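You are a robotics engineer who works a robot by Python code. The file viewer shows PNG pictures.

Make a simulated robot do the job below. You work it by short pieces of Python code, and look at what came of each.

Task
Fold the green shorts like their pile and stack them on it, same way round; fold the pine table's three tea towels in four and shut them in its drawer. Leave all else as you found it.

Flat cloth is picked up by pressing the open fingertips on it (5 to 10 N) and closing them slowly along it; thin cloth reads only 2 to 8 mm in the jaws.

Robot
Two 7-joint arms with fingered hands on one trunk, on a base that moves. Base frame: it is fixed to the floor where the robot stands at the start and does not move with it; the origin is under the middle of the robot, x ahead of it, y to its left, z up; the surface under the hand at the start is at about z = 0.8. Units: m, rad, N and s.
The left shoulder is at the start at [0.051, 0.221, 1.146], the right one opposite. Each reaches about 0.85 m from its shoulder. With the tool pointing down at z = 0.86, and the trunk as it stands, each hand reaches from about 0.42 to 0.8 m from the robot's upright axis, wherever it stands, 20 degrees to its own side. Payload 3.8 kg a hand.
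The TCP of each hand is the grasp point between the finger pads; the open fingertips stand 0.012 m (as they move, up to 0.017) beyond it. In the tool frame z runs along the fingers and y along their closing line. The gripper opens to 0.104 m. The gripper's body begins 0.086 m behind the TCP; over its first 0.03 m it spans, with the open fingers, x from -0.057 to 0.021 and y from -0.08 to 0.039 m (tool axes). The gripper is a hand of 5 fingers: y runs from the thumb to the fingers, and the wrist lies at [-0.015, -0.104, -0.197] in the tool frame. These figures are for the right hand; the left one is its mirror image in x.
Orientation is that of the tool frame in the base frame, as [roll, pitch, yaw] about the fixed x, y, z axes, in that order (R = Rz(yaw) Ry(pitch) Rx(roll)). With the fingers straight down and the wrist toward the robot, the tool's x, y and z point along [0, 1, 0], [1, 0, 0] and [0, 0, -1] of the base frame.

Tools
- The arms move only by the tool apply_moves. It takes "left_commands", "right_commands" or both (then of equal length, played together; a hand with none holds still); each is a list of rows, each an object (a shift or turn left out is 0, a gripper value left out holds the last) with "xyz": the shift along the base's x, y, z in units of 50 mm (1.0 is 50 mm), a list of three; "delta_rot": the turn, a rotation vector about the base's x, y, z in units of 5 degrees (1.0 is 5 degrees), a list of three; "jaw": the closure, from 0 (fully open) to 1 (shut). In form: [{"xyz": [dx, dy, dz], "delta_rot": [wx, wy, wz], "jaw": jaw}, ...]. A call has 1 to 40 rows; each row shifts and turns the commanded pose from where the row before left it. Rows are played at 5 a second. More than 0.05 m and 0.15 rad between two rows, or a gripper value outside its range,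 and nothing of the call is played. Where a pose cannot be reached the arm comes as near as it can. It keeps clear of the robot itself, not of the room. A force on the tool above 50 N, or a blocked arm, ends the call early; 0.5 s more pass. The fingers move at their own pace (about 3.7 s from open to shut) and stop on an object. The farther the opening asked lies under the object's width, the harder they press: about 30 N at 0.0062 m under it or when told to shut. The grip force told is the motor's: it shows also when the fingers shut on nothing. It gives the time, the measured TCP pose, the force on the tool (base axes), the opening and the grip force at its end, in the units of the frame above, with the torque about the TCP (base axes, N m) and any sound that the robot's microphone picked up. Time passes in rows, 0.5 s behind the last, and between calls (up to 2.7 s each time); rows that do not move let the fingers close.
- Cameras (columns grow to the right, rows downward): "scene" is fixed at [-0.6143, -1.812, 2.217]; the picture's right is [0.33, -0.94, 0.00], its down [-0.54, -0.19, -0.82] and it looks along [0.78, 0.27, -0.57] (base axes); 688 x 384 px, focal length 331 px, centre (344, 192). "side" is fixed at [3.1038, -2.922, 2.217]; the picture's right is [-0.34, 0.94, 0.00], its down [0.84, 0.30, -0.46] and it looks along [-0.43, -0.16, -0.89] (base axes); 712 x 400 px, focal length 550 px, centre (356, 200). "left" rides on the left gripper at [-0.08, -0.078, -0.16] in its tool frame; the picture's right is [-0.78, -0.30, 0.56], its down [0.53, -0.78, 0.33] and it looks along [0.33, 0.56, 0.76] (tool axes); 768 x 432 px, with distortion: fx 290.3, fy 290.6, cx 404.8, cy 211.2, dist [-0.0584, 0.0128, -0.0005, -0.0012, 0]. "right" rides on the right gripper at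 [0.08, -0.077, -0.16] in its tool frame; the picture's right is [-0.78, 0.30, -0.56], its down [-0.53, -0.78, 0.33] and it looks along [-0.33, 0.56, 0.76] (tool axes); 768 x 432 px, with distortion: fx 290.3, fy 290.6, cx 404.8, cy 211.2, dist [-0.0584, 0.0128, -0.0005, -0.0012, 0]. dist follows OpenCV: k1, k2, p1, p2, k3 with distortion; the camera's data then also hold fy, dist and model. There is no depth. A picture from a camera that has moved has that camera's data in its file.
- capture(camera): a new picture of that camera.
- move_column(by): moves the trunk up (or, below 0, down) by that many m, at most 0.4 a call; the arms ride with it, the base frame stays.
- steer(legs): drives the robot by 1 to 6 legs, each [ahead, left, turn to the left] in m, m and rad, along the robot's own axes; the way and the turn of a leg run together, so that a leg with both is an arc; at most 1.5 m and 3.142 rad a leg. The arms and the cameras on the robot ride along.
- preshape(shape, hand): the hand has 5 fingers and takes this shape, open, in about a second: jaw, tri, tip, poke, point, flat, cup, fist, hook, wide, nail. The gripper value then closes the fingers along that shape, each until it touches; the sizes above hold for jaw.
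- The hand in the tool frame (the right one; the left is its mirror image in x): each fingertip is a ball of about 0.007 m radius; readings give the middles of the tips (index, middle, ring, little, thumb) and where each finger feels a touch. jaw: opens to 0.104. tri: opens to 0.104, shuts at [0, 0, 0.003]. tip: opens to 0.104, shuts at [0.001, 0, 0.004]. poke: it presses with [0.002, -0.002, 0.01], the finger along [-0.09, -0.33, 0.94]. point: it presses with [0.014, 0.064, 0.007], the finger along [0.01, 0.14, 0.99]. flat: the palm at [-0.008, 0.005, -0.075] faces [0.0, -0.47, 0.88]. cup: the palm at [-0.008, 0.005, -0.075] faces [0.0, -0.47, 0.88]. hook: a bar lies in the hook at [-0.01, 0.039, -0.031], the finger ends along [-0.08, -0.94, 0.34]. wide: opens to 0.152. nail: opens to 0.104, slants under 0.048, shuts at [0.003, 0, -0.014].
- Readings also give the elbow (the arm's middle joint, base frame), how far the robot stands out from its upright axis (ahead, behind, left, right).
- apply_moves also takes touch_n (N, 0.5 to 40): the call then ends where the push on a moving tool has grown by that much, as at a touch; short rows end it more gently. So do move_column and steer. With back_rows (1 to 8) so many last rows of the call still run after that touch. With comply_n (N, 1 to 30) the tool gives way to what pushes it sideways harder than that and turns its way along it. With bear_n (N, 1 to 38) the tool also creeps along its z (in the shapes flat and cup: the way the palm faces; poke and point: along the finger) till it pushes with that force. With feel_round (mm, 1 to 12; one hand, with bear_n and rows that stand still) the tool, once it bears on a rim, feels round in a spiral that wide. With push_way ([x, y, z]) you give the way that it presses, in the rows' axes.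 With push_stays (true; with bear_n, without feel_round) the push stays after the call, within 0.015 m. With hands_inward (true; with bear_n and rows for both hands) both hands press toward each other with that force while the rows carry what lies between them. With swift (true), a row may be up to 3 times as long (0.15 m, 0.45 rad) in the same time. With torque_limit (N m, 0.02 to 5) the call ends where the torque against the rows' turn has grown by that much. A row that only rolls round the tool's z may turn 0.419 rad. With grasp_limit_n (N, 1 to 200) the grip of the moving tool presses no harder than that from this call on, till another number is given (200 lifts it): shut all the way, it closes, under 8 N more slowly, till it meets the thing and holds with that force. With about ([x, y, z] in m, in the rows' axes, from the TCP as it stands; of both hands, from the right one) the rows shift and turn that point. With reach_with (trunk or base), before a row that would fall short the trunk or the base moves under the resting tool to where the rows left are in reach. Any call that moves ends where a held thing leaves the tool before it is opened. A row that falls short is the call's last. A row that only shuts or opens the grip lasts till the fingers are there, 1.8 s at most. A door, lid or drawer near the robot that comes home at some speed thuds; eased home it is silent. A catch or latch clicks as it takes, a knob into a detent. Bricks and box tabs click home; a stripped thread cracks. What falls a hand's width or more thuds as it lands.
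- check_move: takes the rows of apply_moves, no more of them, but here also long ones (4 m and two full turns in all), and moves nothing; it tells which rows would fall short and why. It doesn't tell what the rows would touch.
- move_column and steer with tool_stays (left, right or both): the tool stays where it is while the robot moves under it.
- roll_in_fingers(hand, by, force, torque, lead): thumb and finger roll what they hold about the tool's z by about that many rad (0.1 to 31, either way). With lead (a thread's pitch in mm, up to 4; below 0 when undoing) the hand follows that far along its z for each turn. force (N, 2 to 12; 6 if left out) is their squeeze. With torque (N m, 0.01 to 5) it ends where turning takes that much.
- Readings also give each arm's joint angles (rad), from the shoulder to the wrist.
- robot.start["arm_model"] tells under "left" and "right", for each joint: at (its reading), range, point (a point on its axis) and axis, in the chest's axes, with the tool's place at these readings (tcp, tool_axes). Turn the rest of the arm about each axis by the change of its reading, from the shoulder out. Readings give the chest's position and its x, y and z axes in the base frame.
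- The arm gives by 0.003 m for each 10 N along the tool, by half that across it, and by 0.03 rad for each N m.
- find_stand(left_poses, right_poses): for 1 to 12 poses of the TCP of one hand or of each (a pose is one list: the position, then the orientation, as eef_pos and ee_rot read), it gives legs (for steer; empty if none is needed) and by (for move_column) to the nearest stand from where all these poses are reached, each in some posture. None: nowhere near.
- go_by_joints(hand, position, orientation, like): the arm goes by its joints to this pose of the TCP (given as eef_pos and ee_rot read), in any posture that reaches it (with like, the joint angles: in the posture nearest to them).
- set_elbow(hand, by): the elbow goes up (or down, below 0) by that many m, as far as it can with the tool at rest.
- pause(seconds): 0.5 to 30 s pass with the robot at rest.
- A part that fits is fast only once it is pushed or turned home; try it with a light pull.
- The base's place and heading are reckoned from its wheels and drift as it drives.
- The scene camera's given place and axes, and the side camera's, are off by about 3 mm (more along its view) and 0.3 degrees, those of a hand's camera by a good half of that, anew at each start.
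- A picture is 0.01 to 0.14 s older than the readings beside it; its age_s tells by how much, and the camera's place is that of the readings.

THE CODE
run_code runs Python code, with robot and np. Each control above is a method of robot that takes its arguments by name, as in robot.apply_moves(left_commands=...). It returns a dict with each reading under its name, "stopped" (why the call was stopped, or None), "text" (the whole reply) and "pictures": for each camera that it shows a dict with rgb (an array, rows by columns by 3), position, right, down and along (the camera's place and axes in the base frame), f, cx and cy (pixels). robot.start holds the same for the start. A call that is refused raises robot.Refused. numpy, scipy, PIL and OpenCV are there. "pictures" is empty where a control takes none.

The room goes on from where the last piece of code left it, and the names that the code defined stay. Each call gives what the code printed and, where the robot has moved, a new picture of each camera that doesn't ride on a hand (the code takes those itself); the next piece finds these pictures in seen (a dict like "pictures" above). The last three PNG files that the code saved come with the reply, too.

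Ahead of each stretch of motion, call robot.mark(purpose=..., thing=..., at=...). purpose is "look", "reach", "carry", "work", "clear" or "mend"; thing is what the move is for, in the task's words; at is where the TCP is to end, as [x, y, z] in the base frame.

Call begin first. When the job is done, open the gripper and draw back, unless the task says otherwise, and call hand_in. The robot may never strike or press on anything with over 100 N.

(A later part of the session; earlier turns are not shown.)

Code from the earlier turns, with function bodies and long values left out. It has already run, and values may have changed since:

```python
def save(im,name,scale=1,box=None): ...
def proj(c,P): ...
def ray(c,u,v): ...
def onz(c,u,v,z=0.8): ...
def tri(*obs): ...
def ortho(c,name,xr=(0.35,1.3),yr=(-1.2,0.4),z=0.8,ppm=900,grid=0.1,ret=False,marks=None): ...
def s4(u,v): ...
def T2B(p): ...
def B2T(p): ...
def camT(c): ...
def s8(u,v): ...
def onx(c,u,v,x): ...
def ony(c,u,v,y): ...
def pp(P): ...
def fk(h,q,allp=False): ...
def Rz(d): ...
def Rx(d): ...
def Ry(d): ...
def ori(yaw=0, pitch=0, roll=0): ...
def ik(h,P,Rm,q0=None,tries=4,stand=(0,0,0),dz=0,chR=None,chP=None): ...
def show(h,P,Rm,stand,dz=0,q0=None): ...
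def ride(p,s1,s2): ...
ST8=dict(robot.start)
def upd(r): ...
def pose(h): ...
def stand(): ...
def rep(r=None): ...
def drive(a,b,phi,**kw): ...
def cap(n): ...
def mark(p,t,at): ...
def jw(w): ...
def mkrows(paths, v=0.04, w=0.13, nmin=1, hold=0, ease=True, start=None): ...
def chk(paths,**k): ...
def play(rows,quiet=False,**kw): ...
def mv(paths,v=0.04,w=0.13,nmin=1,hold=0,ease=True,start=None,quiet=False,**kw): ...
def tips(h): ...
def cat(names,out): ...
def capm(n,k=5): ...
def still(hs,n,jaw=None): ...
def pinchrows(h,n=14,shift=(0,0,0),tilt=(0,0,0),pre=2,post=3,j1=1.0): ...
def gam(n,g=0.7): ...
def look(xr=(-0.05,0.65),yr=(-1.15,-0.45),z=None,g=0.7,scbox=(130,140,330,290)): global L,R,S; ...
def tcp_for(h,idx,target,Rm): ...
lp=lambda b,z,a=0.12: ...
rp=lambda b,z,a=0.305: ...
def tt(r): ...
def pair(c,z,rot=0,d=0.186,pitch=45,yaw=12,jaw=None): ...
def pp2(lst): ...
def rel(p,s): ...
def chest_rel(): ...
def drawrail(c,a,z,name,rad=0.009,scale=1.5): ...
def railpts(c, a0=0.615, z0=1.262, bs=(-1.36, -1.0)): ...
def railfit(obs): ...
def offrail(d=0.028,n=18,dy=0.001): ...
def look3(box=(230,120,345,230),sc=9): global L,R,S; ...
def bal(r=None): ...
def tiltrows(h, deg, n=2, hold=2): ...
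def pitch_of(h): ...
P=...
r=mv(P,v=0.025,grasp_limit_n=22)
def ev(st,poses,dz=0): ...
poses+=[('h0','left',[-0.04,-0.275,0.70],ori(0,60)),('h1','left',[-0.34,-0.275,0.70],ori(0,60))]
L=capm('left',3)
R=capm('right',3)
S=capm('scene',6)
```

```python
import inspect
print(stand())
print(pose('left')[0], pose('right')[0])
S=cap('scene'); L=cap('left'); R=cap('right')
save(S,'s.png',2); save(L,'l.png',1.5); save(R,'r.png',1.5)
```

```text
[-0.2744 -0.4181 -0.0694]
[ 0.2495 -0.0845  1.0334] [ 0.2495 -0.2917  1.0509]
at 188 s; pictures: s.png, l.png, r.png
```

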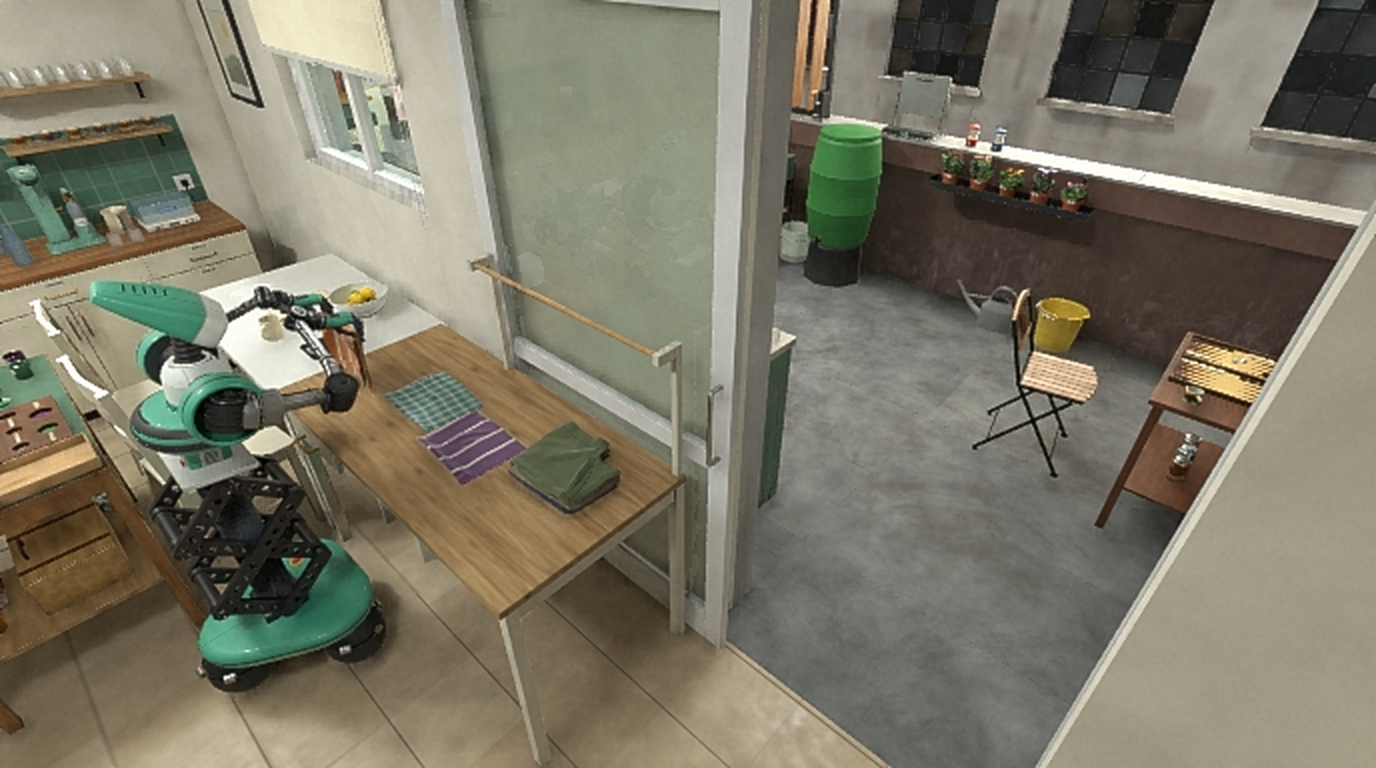

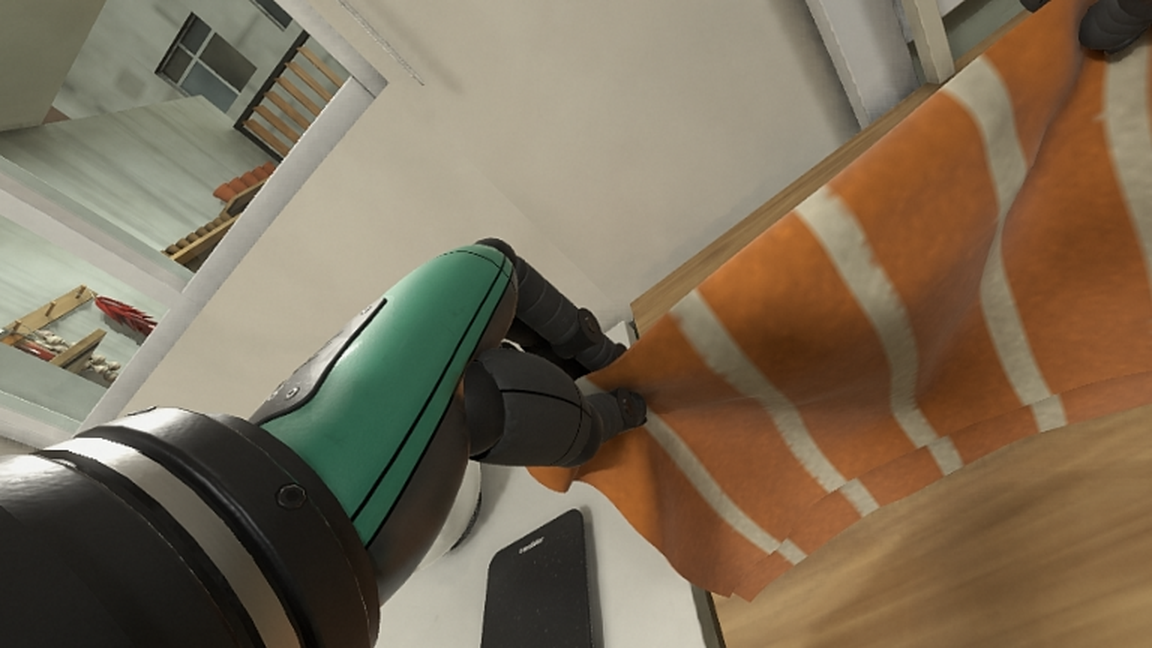

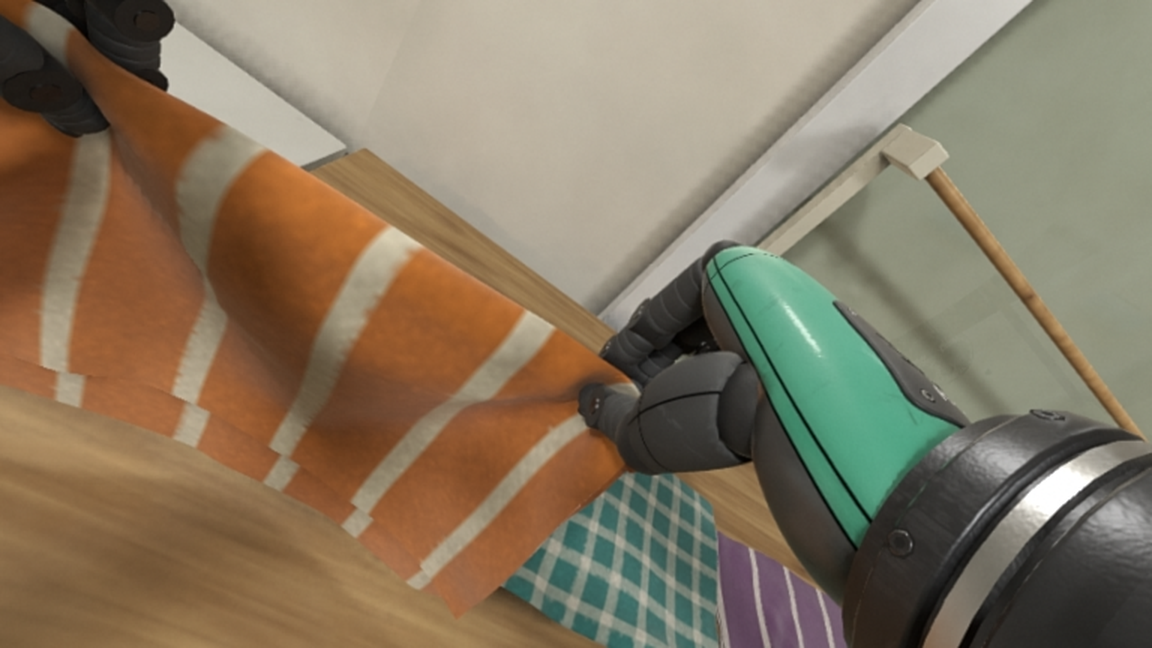

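```python
poses=[('touchL','left',[0.27,-0.366,1.02],ori(-4,22)),('touchR','right',[0.27,-0.574,1.035],ori(4,22)),
('endL','left',[0.04,-0.366,0.82],ori(-8,45)),('endR','right',[0.04,-0.574,0.82],ori(8,45)),
('h0','left',[-0.04,-0.27,0.70],ori(0,60)),('h1','left',[-0.19,-0.27,0.70],ori(0,60)),('h2','left',[-0.34,-0.27,0.70],ori(0,60)),
('h2b','left',[-0.34,-0.27,0.70],ori(0,35)),('h2c','left',[-0.34,-0.27,0.70],ori(0,15)),
('pL','left',[0.07,-0.47,0.81],ori(-85)),('pR','right',[0.225,-0.47,0.81],ori(85)),
('dL','left',[-0.225,-0.26,0.67],ori(-85)),('dR','right',[-0.075,-0.26,0.67],ori(85))]
for st in [(-0.47,-0.55,20),(-0.48,-0.58,22),(-0.50,-0.58,15)]:
    print(st); ev(st,poses)
print(ST8.keys() if isinstance(ST8,dict) else type(ST8))
print(pose('left')[1].round(3), pose('right')[1].round(3))
```

```text
(-0.47, -0.55, 20)
(-0.47, -0.55, 20) 0 [('pR', 'r', np.float64(0.0), np.float64(0.29))]
(-0.48, -0.58, 22)
(-0.48, -0.58, 22) 0 [('touchL', 'l', np.float64(0.0), np.float64(0.38)), ('pR', 'r', np.float64(0.005), np.float64(0.19))]
(-0.5, -0.58, 15)
(-0.5, -0.58, 15) 0 [('pL', 'l', np.float64(0.119), np.float64(1.74)), ('pR', 'r', np.float64(0.027), np.float64(0.19))]
dict_keys(['stopped', 'text', 't', 'left_eef_pos', 'left_ee_rot', 'left_force', 'left_torque', 'left_gripper_width', 'left_grasp_force', 'left_shape', 'left_fingertips', 'left_joint angles', 'left_elbow', 'right_eef_pos', 'right_ee_rot', 'right_force', 'right_torque', 'right_gripper_width', 'right_grasp_force', 'right_shape', 'right_fingertips', 'right_joint angles', 'right_elbow', 'trunk travel left (down, up)', 'robot x, y, heading', 'stands out', 'chest position', 'chest axes', 'pictures', 'arm_model', "left joints allow a turn about the tool's z of", "right joints allow a turn about the tool's z of",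 'left_mean force', 'right_mean force', 'right_touch', 'left_touch', 'stopped in row 12 (left hand)', 'stopped in row 3 (left hand)', 'stopped in row 5 (left hand)'])
[[ 0.071  0.925  0.373]
 [ 0.997 -0.068 -0.021]
 [ 0.006  0.373 -0.928]] [[-0.072  0.925  0.372]
 [ 0.997  0.067  0.027]
 [ 0.     0.373 -0.928]]
at 188 s; pictures: none, as the robot has not moved
```

```python
for st in [(-0.47,-0.55,20),(-0.46,-0.57,22)]:
    print(st)
    for n,h,p,Rm in poses:
        print(n,end=' '); show(h,p,Rm,st)
print(ST8['left_elbow'], B2T(np.array(ST8['left_elbow'])), ST8['stands out'])
```

```text
(-0.47, -0.55, 20)
touchL l [ 0.27 -0.37  1.02] err 0.000 0.00 q [ 1.45 -0.1  -0.84  0.71  0.58 -0.81  0.26] elb [-0.22 -0.28  1.1 ] wr [ 0.1  -0.34  1.16]
touchR r [ 0.27 -0.57  1.03] err 0.000 0.00 q [ 0.98  0.5  -0.41  1.61  0.17 -1.36  0.6 ] elb [-0.1  -0.79  1.  ] wr [ 0.1  -0.6   1.18]
endL l [ 0.04 -0.37  0.82] err 0.000 0.00 q [ 0.12  0.19 -0.46  1.82  0.14 -0.29  0.02] elb [-0.5  -0.28  0.87] wr [-0.17 -0.32  0.89]
endR r [ 0.04 -0.57  0.82] err 0.000 0.00 q [ 0.04  0.79 -0.74  2.15 -0.97 -1.11  1.58] elb [-0.28 -0.92  0.94] wr [-0.17 -0.62  0.89]
h0 l [-0.04 -0.27  0.7 ] err 0.000 0.00 q [-0.06  0.27 -0.35  1.41  0.13  0.55  0.06] elb [-0.55 -0.27  0.87] wr [-0.26 -0.25  0.71]
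h1 l [-0.19 -0.27  0.7 ] err 0.000 0.00 q [-0.5   0.39 -0.23  1.67  0.13  0.73  0.06] elb [-0.67 -0.27  0.92] wr [-0.41 -0.25  0.71]
h2 l [-0.34 -0.27  0.7 ] err 0.000 0.00 q [-0.86  0.44 -0.1   1.69  0.11  1.05  0.08] elb [-0.74 -0.28  0.99] wr [-0.56 -0.26  0.71]
h2b l [-0.34 -0.27  0.7 ] err 0.000 0.00 q [-1.09  0.49  0.02  2.09  0.12  0.41  0.1 ] elb [-0.77 -0.27  1.04] wr [-0.54 -0.26  0.8 ]
h2c l [-0.34 -0.27  0.7 ] err 0.000 0.00 q [-1.1   1.05 -0.09  2.33 -1.07 -0.43  1.65] elb [-0.71 -0.13  1.08] wr [-0.49 -0.26  0.86]
pL l [ 0.07 -0.47  0.81] err 0.000 0.00 q [ 1.07 -0.18 -0.62  0.77  1.01 -1.46 -1.28] elb [-0.25 -0.31  1.01] wr [ 0.08 -0.36  1.01]
pR r [ 0.22 -0.47  0.81] err 0.000 0.00 q [ 1.32  0.1  -0.2   0.28  0.85 -1.24 -1.32] elb [-0.08 -0.67  1.07] wr [ 0.23 -0.58  1.01]
dL l [-0.22 -0.26  0.67] err 0.000 0.00 q [ 0.03  0.51 -0.19  1.78  1.12 -1.56 -1.57] elb [-0.54 -0.19  0.9 ] wr [-0.22 -0.15  0.87]
dR r [-0.08 -0.26  0.67] err 0.000 0.00 q [ 0.65 -0.02 -0.9   1.16  0.63 -0.91 -0.41] elb [-0.21 -0.66  0.91] wr [-0.07 -0.37  0.87]
(-0.46, -0.57, 22)
touchL l [ 0.27 -0.37  1.02] err 0.000 0.00 q [ 1.43 -0.1  -0.81  0.74  0.59 -0.82  0.21] elb [-0.22 -0.29  1.1 ] wr [ 0.1  -0.34  1.16]
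touchR r [ 0.27 -0.57  1.03] err 0.000 0.00 q [ 0.96  0.51 -0.4   1.66  0.14 -1.41  0.63] elb [-0.09 -0.8   1.  ] wr [ 0.1  -0.6   1.18]
endL l [ 0.04 -0.37  0.82] err 0.000 0.00 q [ 0.14  0.25 -0.48  1.82  0.21 -0.28  0.02] elb [-0.5  -0.28  0.87] wr [-0.17 -0.32  0.89]
endR r [ 0.04 -0.57  0.82] err 0.000 0.00 q [ 0.11  0.82 -0.85  2.16 -0.97 -1.23  1.61] elb [-0.25 -0.93  0.94] wr [-0.17 -0.62  0.89]
h0 l [-0.04 -0.27  0.7 ] err 0.000 0.00 q [-0.03  0.31 -0.37  1.39  0.13  0.56  0.11] elb [-0.55 -0.28  0.87] wr [-0.26 -0.25  0.71]
h1 l [-0.19 -0.27  0.7 ] err 0.000 0.00 q [-0.48  0.44 -0.23  1.65  0.13  0.74  0.11] elb [-0.66 -0.28  0.92] wr [-0.41 -0.25  0.71]
h2 l [-0.34 -0.27  0.7 ] err 0.000 0.00 q [-0.85  0.48 -0.08  1.67  0.11  1.06  0.13] elb [-0.73 -0.3   0.99] wr [-0.56 -0.26  0.71]
h2b l [-0.34 -0.27  0.7 ] err 0.000 0.00 q [-1.08  0.56  0.05  2.07  0.12  0.42  0.16] elb [-0.76 -0.28  1.04] wr [-0.54 -0.26  0.8 ]
h2c l [-0.34 -0.27  0.7 ] err 0.000 0.00 q [-0.62  1.51 -0.67  2.31 -1.15 -0.74  2.05] elb [-0.61 -0.08  1.11] wr [-0.49 -0.26  0.86]
pL l [ 0.07 -0.47  0.81] err 0.000 0.00 q [ 1.09 -0.13 -0.74  0.8   1.14 -1.45 -1.28] elb [-0.25 -0.31  1.01] wr [ 0.08 -0.36  1.01]
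pR r [ 0.22 -0.47  0.81] err 0.000 0.00 q [ 1.16  0.16 -0.29  0.57  0.91 -1.29 -1.16] elb [-0.08 -0.69  1.03] wr [ 0.23 -0.58  1.01]
dL l [-0.22 -0.26  0.67] err 0.000 0.00 q [ 0.06  0.51 -0.18  1.74  1.13 -1.6  -1.62] elb [-0.54 -0.22  0.9 ] wr [-0.22 -0.15  0.87]
dR r [-0.08 -0.26  0.67] err 0.000 0.00 q [ 0.66 -0.03 -0.91  1.14  0.6  -0.9  -0.36] elb [-0.2  -0.67  0.91] wr [-0.07 -0.37  0.87]
[0.6321, 0.449, 1.0521] [-0.1926  0.0762  1.0521] [0.56, 0.36, 0.57, 0.32]
at 188 s; pictures: none, as the robot has not moved
```

```python
mark('carry','orange tea towel',[0.275,-0.48,1.05])
P={'left':[([0.275,-0.3745,1.045],ori(-4,22),None)],'right':[([0.275,-0.5855,1.0625],ori(4,22),None)]}
chk(P,v=0.035)
r=mv(P,v=0.035)
r=drive(-0.465,-0.57,21,tool_stays='both')
print(stand(), pose('left')[0], pose('right')[0])
S=cap('scene'); L=cap('left'); R=cap('right')
save(S,'s.png',4,(20,100,340,360)); save(L,'l.png',1.5); save(R,'r.png',1.5)
```

```text
10 rows; every row is in reach
left fingertips at the last pose, as now bent (base frame): [[0.888, -0.16, 1.042], [0.893, -0.142, 1.042], [0.897, -0.126, 1.044], [0.901, -0.111, 1.058], [0.88, -0.15, 1.04]]
right fingertips at the last pose, as now bent (base frame): [[0.812, -0.347, 1.062], [0.803, -0.356, 1.06], [0.793, -0.37, 1.062], [0.784, -0.383, 1.074], [0.8, -0.343, 1.061]]
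left p [ 0.2756 -0.3753  1.045 ] z [ 0.38 -0.02 -0.93] y [ 0.92 -0.07  0.38] F [ 0.  -0.1  0. ] w 0.0 g 21.9 elb [ 0.  -0.1  1. ] q [ 1.04  0.43 -0.81  2.08  0.23 -1.64  0.86]
right p [ 0.2748 -0.5855  1.0612] z [ 0.38  0.02 -0.93] y [0.92 0.06 0.38] F [ 0.3  0.1 -0.7] w 0.0 g 21.9 elb [-0.06 -0.86  1.07] q [ 1.1   0.93 -0.75  2.2   0.61 -1.39  0.9 ]
t 190.1 stand [-0.274 -0.418 -0.069] chest [0.3696, 0.0248, 1.1618]
left joints allow a turn about the tool's z of: [4.014, -1.047]|right joints allow a turn about the tool's z of: [1.92, -3.84]
left p [ 0.2736 -0.3753  1.0447] z [ 0.37 -0.03 -0.93] y [ 0.93 -0.06  0.37] F [ 0.  -0.5  0. ] w 0.0 g 22.1 elb [-0.21 -0.3   1.12] q [ 1.5  -0.13 -0.79  0.65  0.61 -0.83  0.2 ]
right p [ 0.2735 -0.5862  1.0618] z [ 0.38  0.03 -0.93] y [0.92 0.07 0.38] F [ 0.4  0.4 -0.4] w 0.0 g 21.9 elb [-0.08 -0.86  1.08] q [ 1.24  0.75 -0.8   1.61  0.42 -1.33  0.86]
t 196.0 stand [-0.469 -0.572 21.015] chest [0.1326, -0.0388, 1.1618]
[-0.4694 -0.5725 21.0155] [ 0.2736 -0.3753  1.0447] [ 0.2735 -0.5862  1.0618]
at 196 s; pictures: scene, side, s.png, l.png, r.png
```

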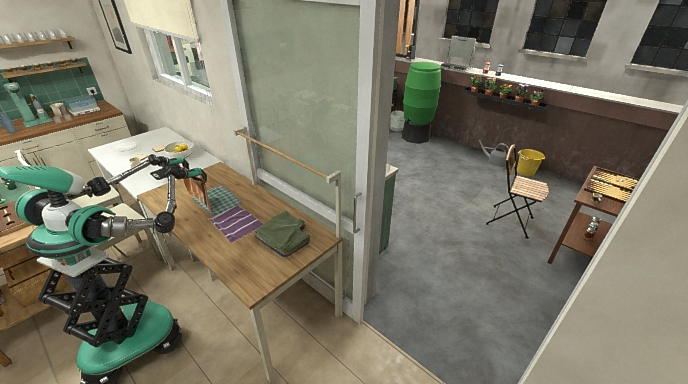

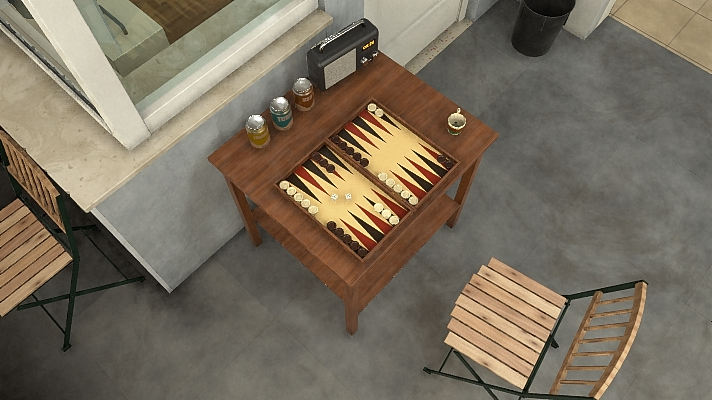

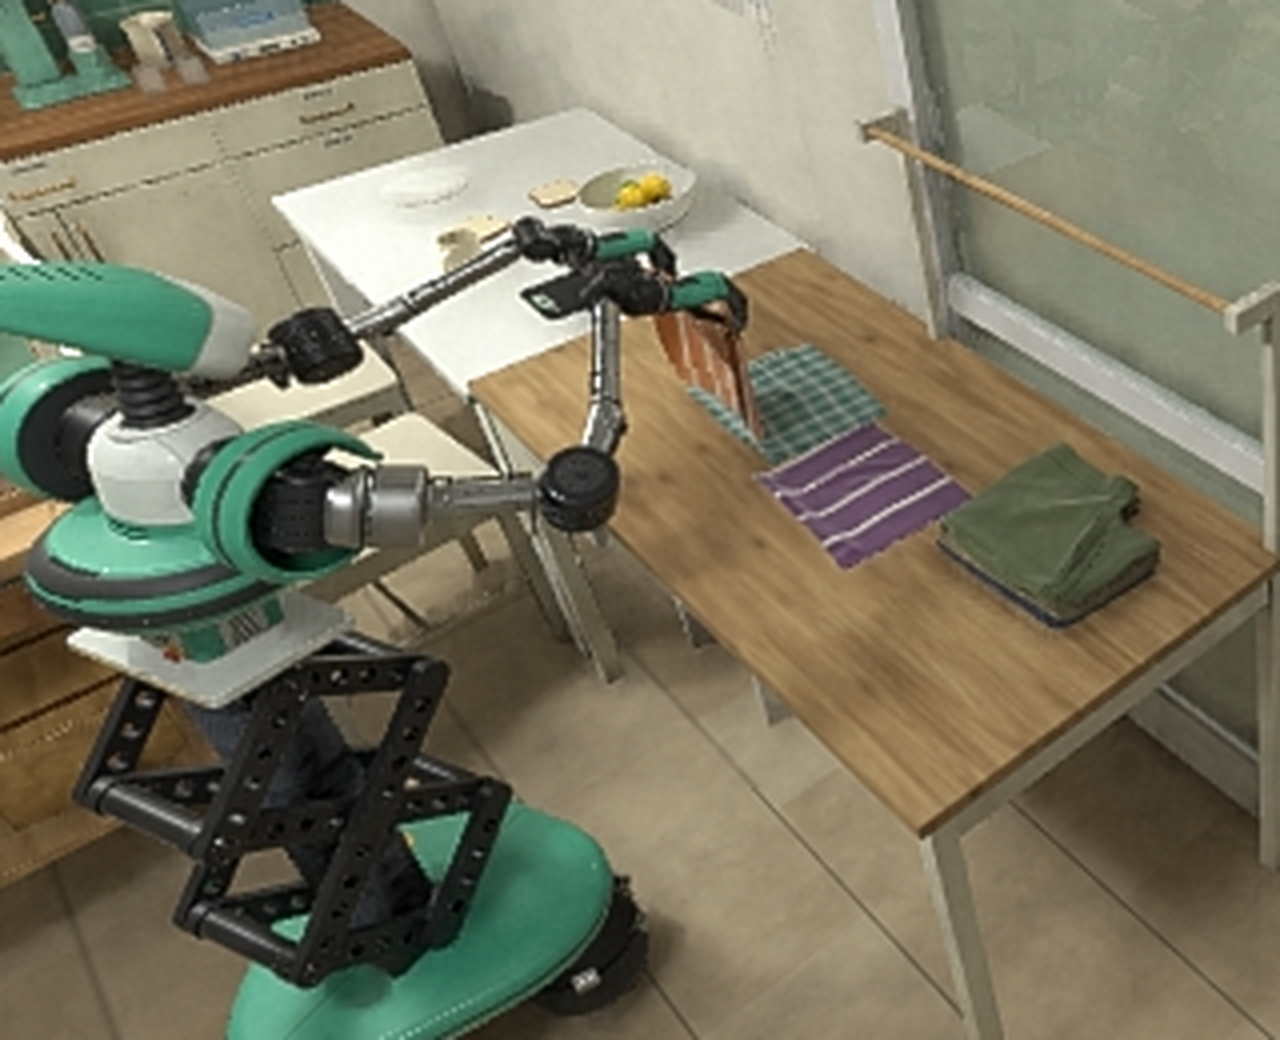

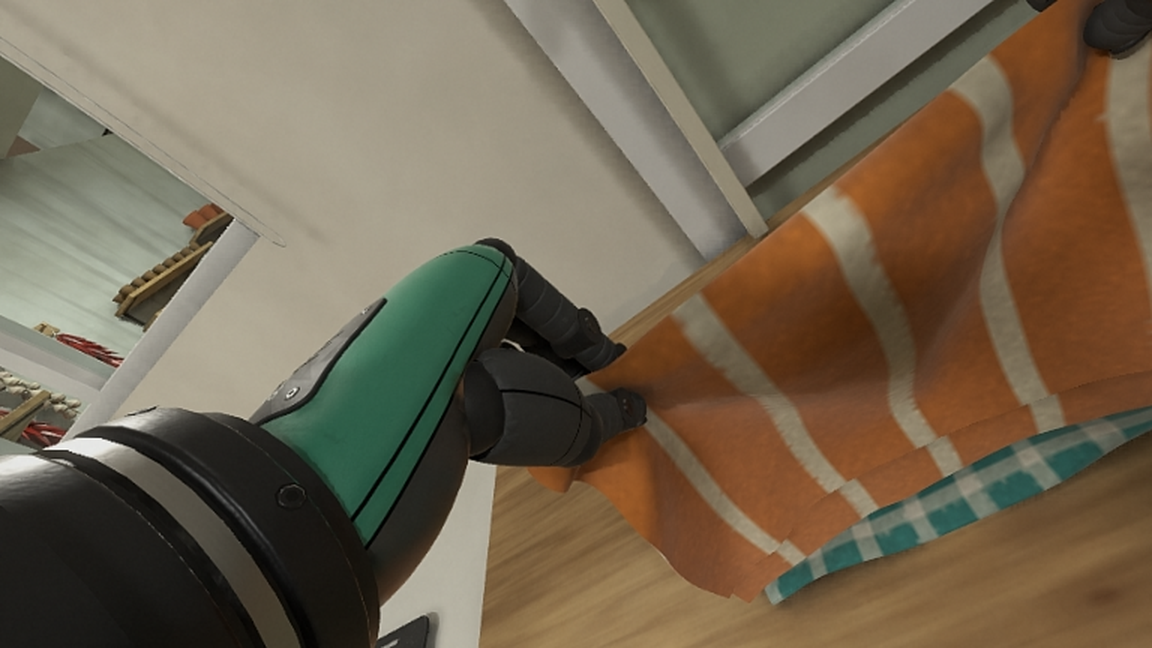

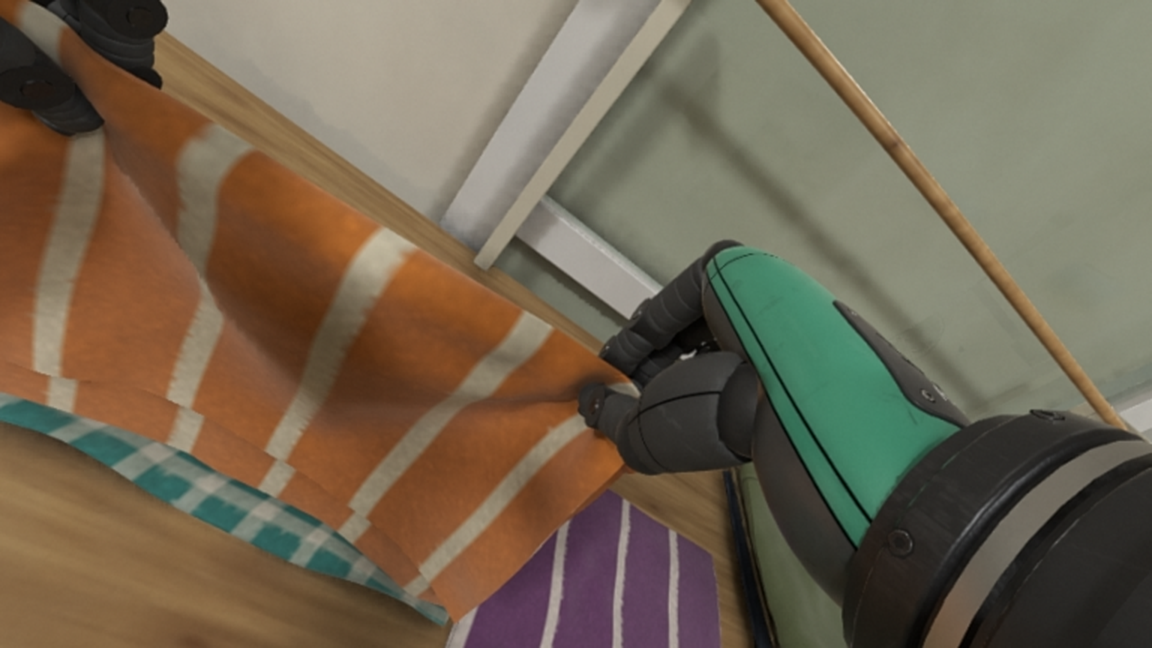

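```python
mark('work','orange tea towel',[0.045,-0.48,0.82])
P={'left':[([0.252,-0.3745,1.005],ori(-4,25),None),([0.15,-0.3745,0.902],ori(-4,36),None),([0.056,-0.3745,0.821],ori(-4,45),None)],
   'right':[([0.25,-0.5855,1.0225],ori(4,25),None),([0.14,-0.5855,0.91],ori(4,36),None),([0.04,-0.5855,0.822],ori(4,45),None)]}
chk(P,v=0.02)
r=mv(P,v=0.02,hold=1)
S=cap('scene'); L=cap('left'); R=cap('right')
save(S,'s.png',8,(150,160,290,280)); save(L,'l.png',1.5); save(R,'r.png',1.5)
```

```text
18 rows; every row is in reach
left fingertips at the last pose, as now bent (base frame): [[0.686, -0.073, 0.822], [0.692, -0.056, 0.821], [0.696, -0.04, 0.821], [0.695, -0.022, 0.832], [0.68, -0.064, 0.816]]
right fingertips at the last pose, as now bent (base frame): [[0.596, -0.254, 0.826], [0.587, -0.263, 0.823], [0.576, -0.277, 0.823], [0.564, -0.289, 0.832], [0.585, -0.25, 0.821]]
left p [ 0.0561 -0.3746  0.8215] z [ 0.7  -0.05 -0.71] y [ 0.71 -0.05  0.7 ] F [ 0.1 -0.6  0.3] w 0.0 g 21.9 elb [-0.47 -0.25  0.88] q [ 0.29  0.36 -0.68  1.78 -0.46 -0.36  0.84]
right p [ 0.0397 -0.5852  0.8221] z [ 0.71  0.05 -0.7 ] y [0.7  0.05 0.71] F [0.6 0.8 0.1] w 0.0 g 21.9 elb [-0.2  -0.93  0.97] q [ 0.44  0.9  -1.19  2.14 -0.85 -1.45  1.72]
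t 200.3 stand [-0.469 -0.573 21.015] chest [0.1326, -0.0387, 1.1613]
left joints allow a turn about the tool's z of: [5.411, -0.524]|right joints allow a turn about the tool's z of: [2.618, -5.585]
at 200 s; pictures: scene, side, s.png, l.png, r.png
```

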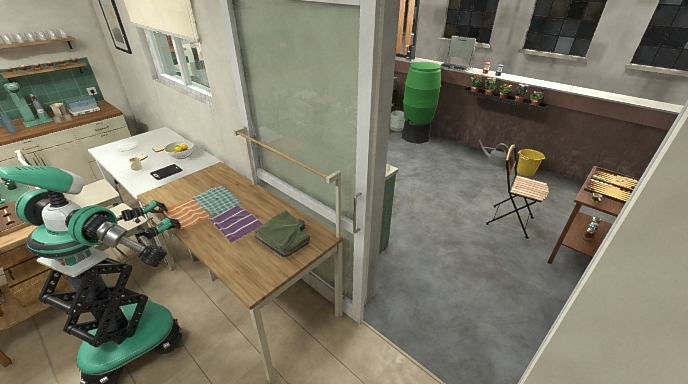

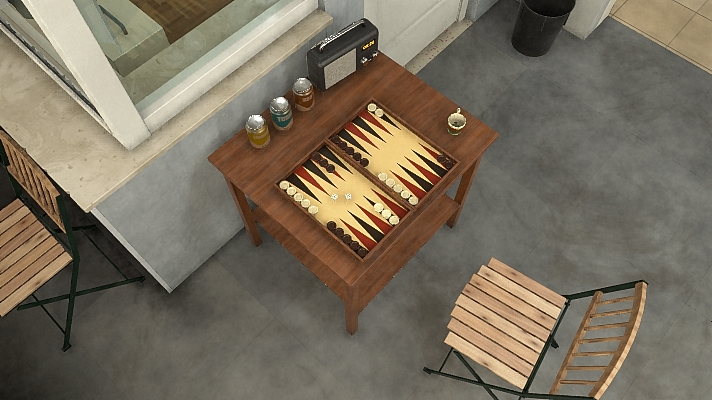

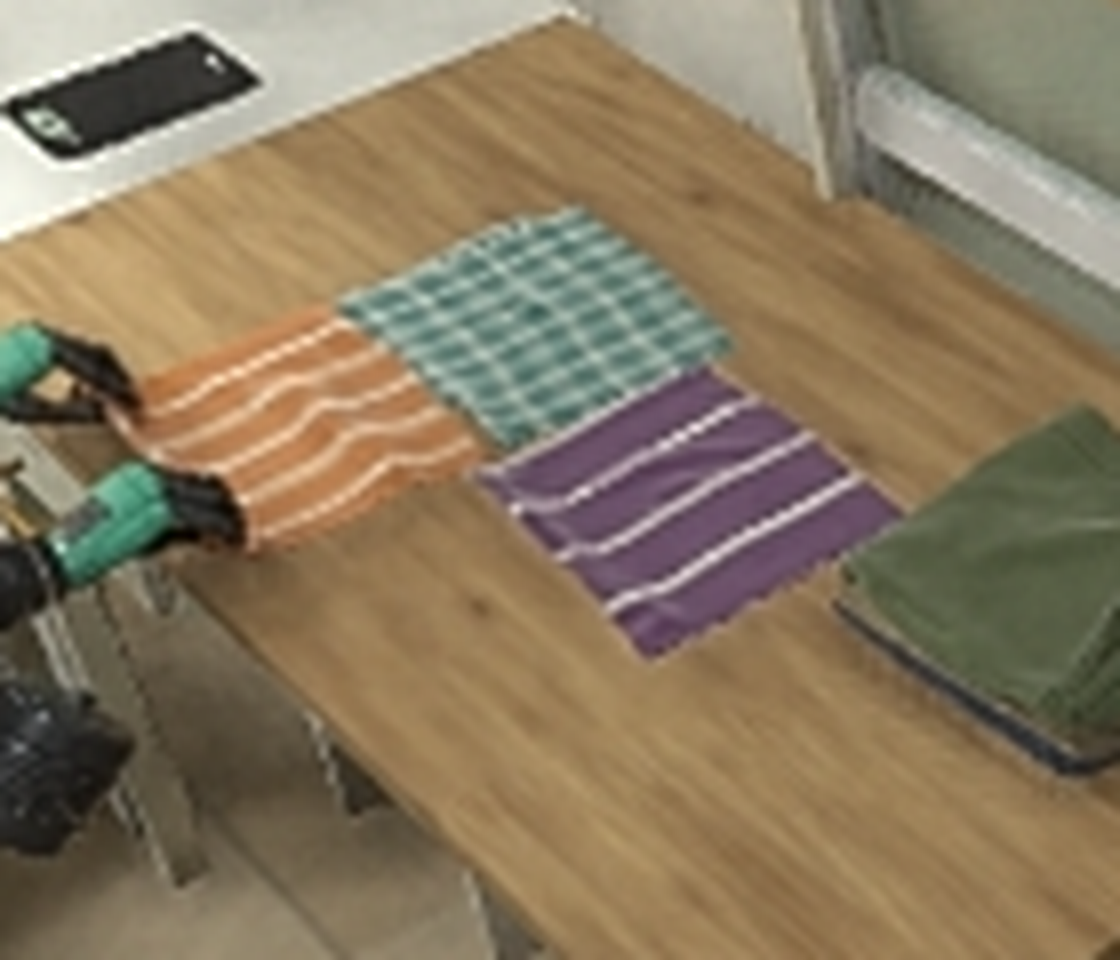

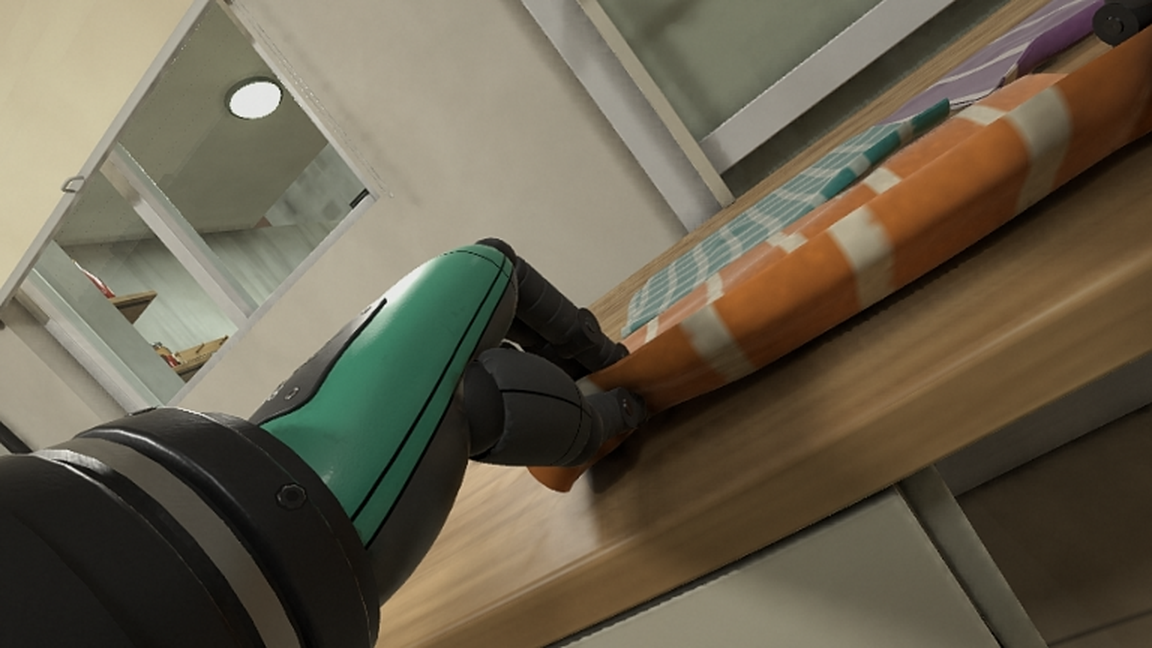

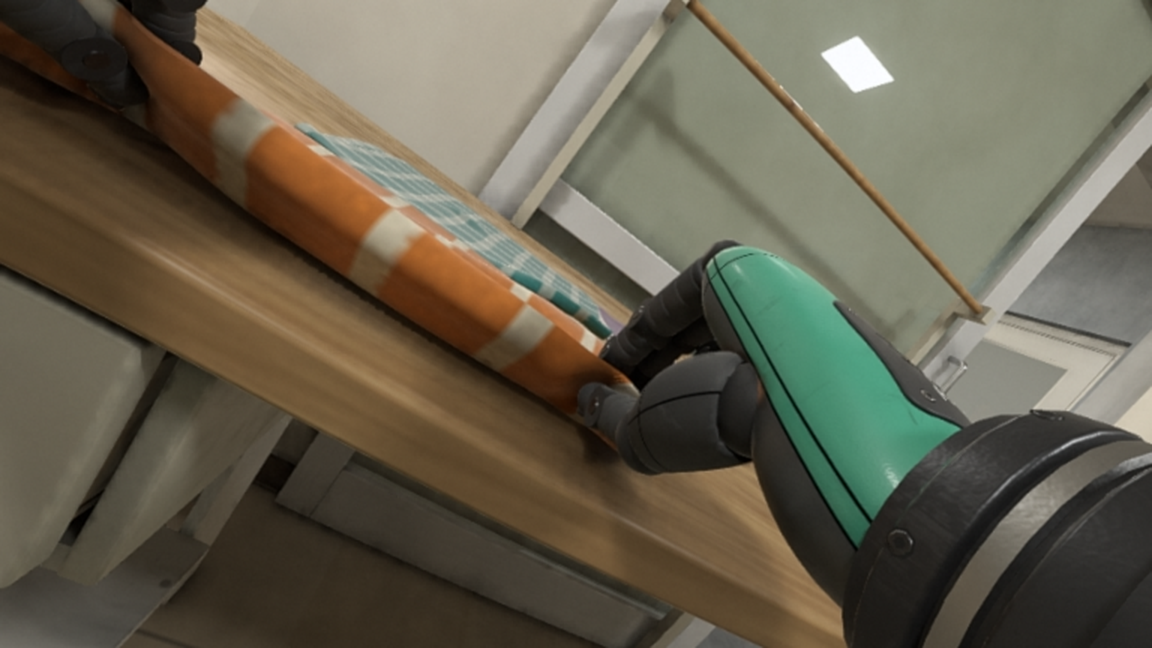

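```python
S=capm('scene',6)
ortho(S,'o.png',xr=(-0.05,0.55),yr=(-0.8,-0.2),z=0.805,ppm=1500)
save(S,'s.png',16,(160,190,220,235))
L=capm('left',3); R=capm('right',3)
save(L,'l1.png',4,(400,30,768,280)); save(R,'r1.png',4,(160,60,460,280))
cat(['l1.png','r1.png'],'lr.png')
from PIL import Image
Image.open('o.png').save('o2.png'); Image.open('s.png').save('s2.png'); Image.open('lr.png').save('lr2.png')
```

```text
at 200 s; pictures: r1.png, o2.png, s2.png
```

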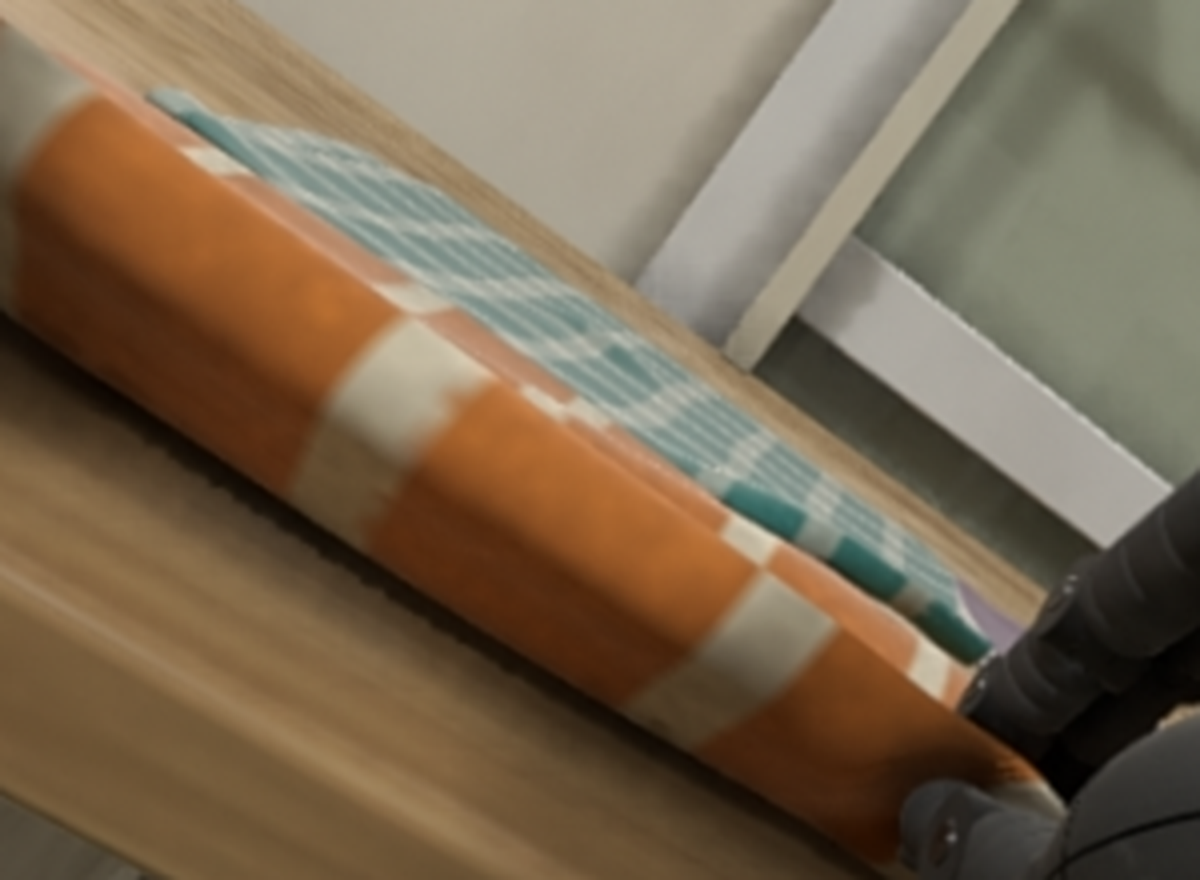

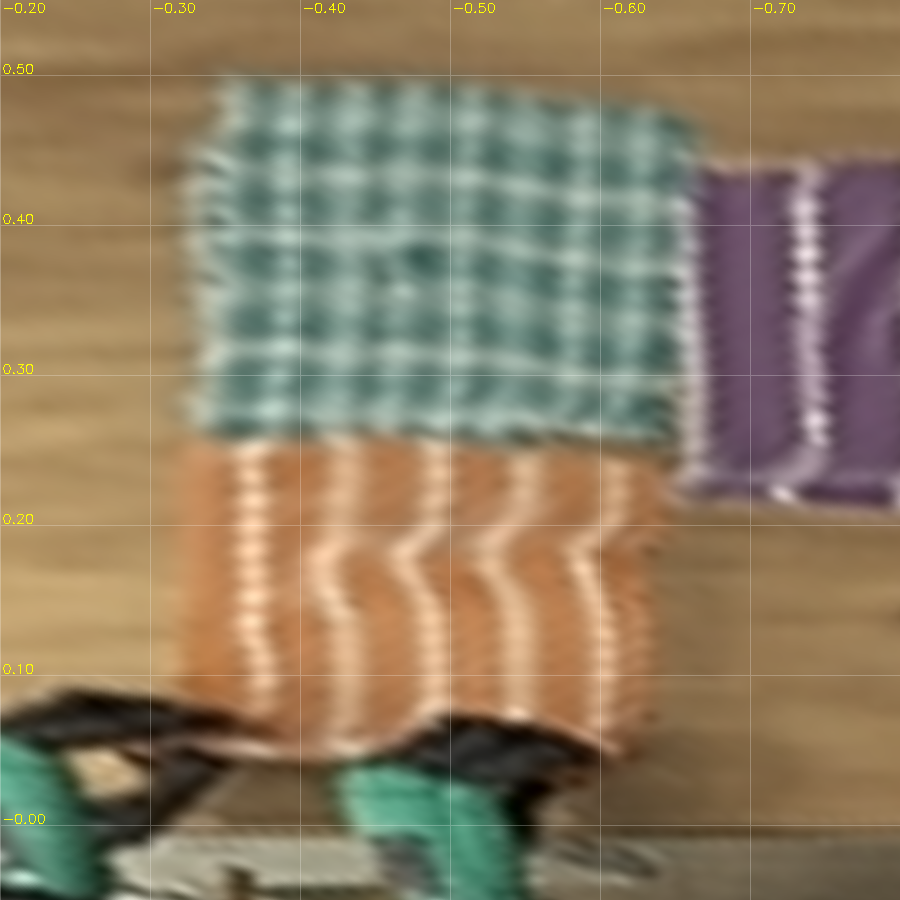

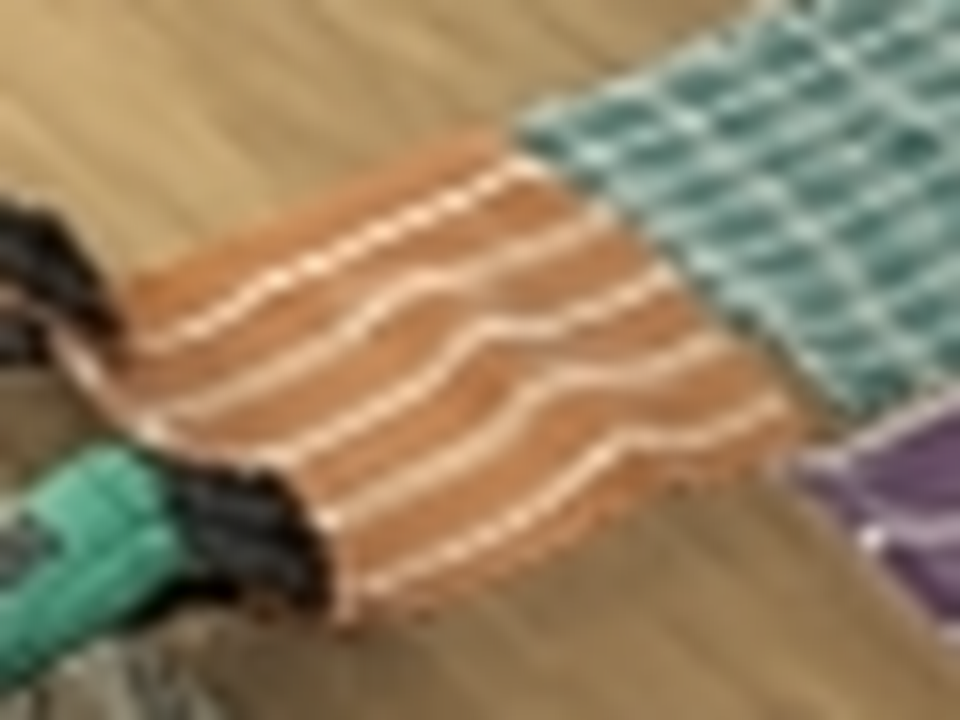

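```python
mark('work','orange tea towel',[0.02,-0.48,0.82])
P={'left':[([0.030,-0.3745,0.821],ori(-4,45),None)],'right':[([0.012,-0.5855,0.821],ori(4,45),None)]}
r=mv(P,v=0.012,hold=0)
S=capm('scene',5)
ortho(S,'o.png',xr=(-0.05,0.55),yr=(-0.8,-0.2),z=0.805,ppm=1500)
save(S,'s.png',16,(155,190,220,240))
L=capm('left',2); save(L,'l.png',1.5)
```

```text
left p [ 0.0299 -0.3744  0.8209] z [ 0.71 -0.04 -0.71] y [ 0.7  -0.05  0.71] F [ 0.1 -0.7  0.3] w 0.0 g 22.1 elb [-0.5  -0.25  0.88] q [ 0.19  0.38 -0.64  1.86 -0.5  -0.36  0.84]
right p [ 0.0121 -0.5852  0.8214] z [ 0.7   0.05 -0.71] y [0.71 0.05 0.7 ] F [0.6 0.6 0.1] w 0.0 g 21.7 elb [-0.21 -0.94  0.96] q [ 0.39  0.9  -1.21  2.19 -0.9  -1.5   1.72]
t 201.5 stand [-0.469 -0.573 21.015] chest [0.1325, -0.0389, 1.1617]
left joints allow a turn about the tool's z of: [5.411, -0.524]|right joints allow a turn about the tool's z of: [2.443, -5.585]
at 201 s; pictures: scene, side, o.png, s.png, l.png
```

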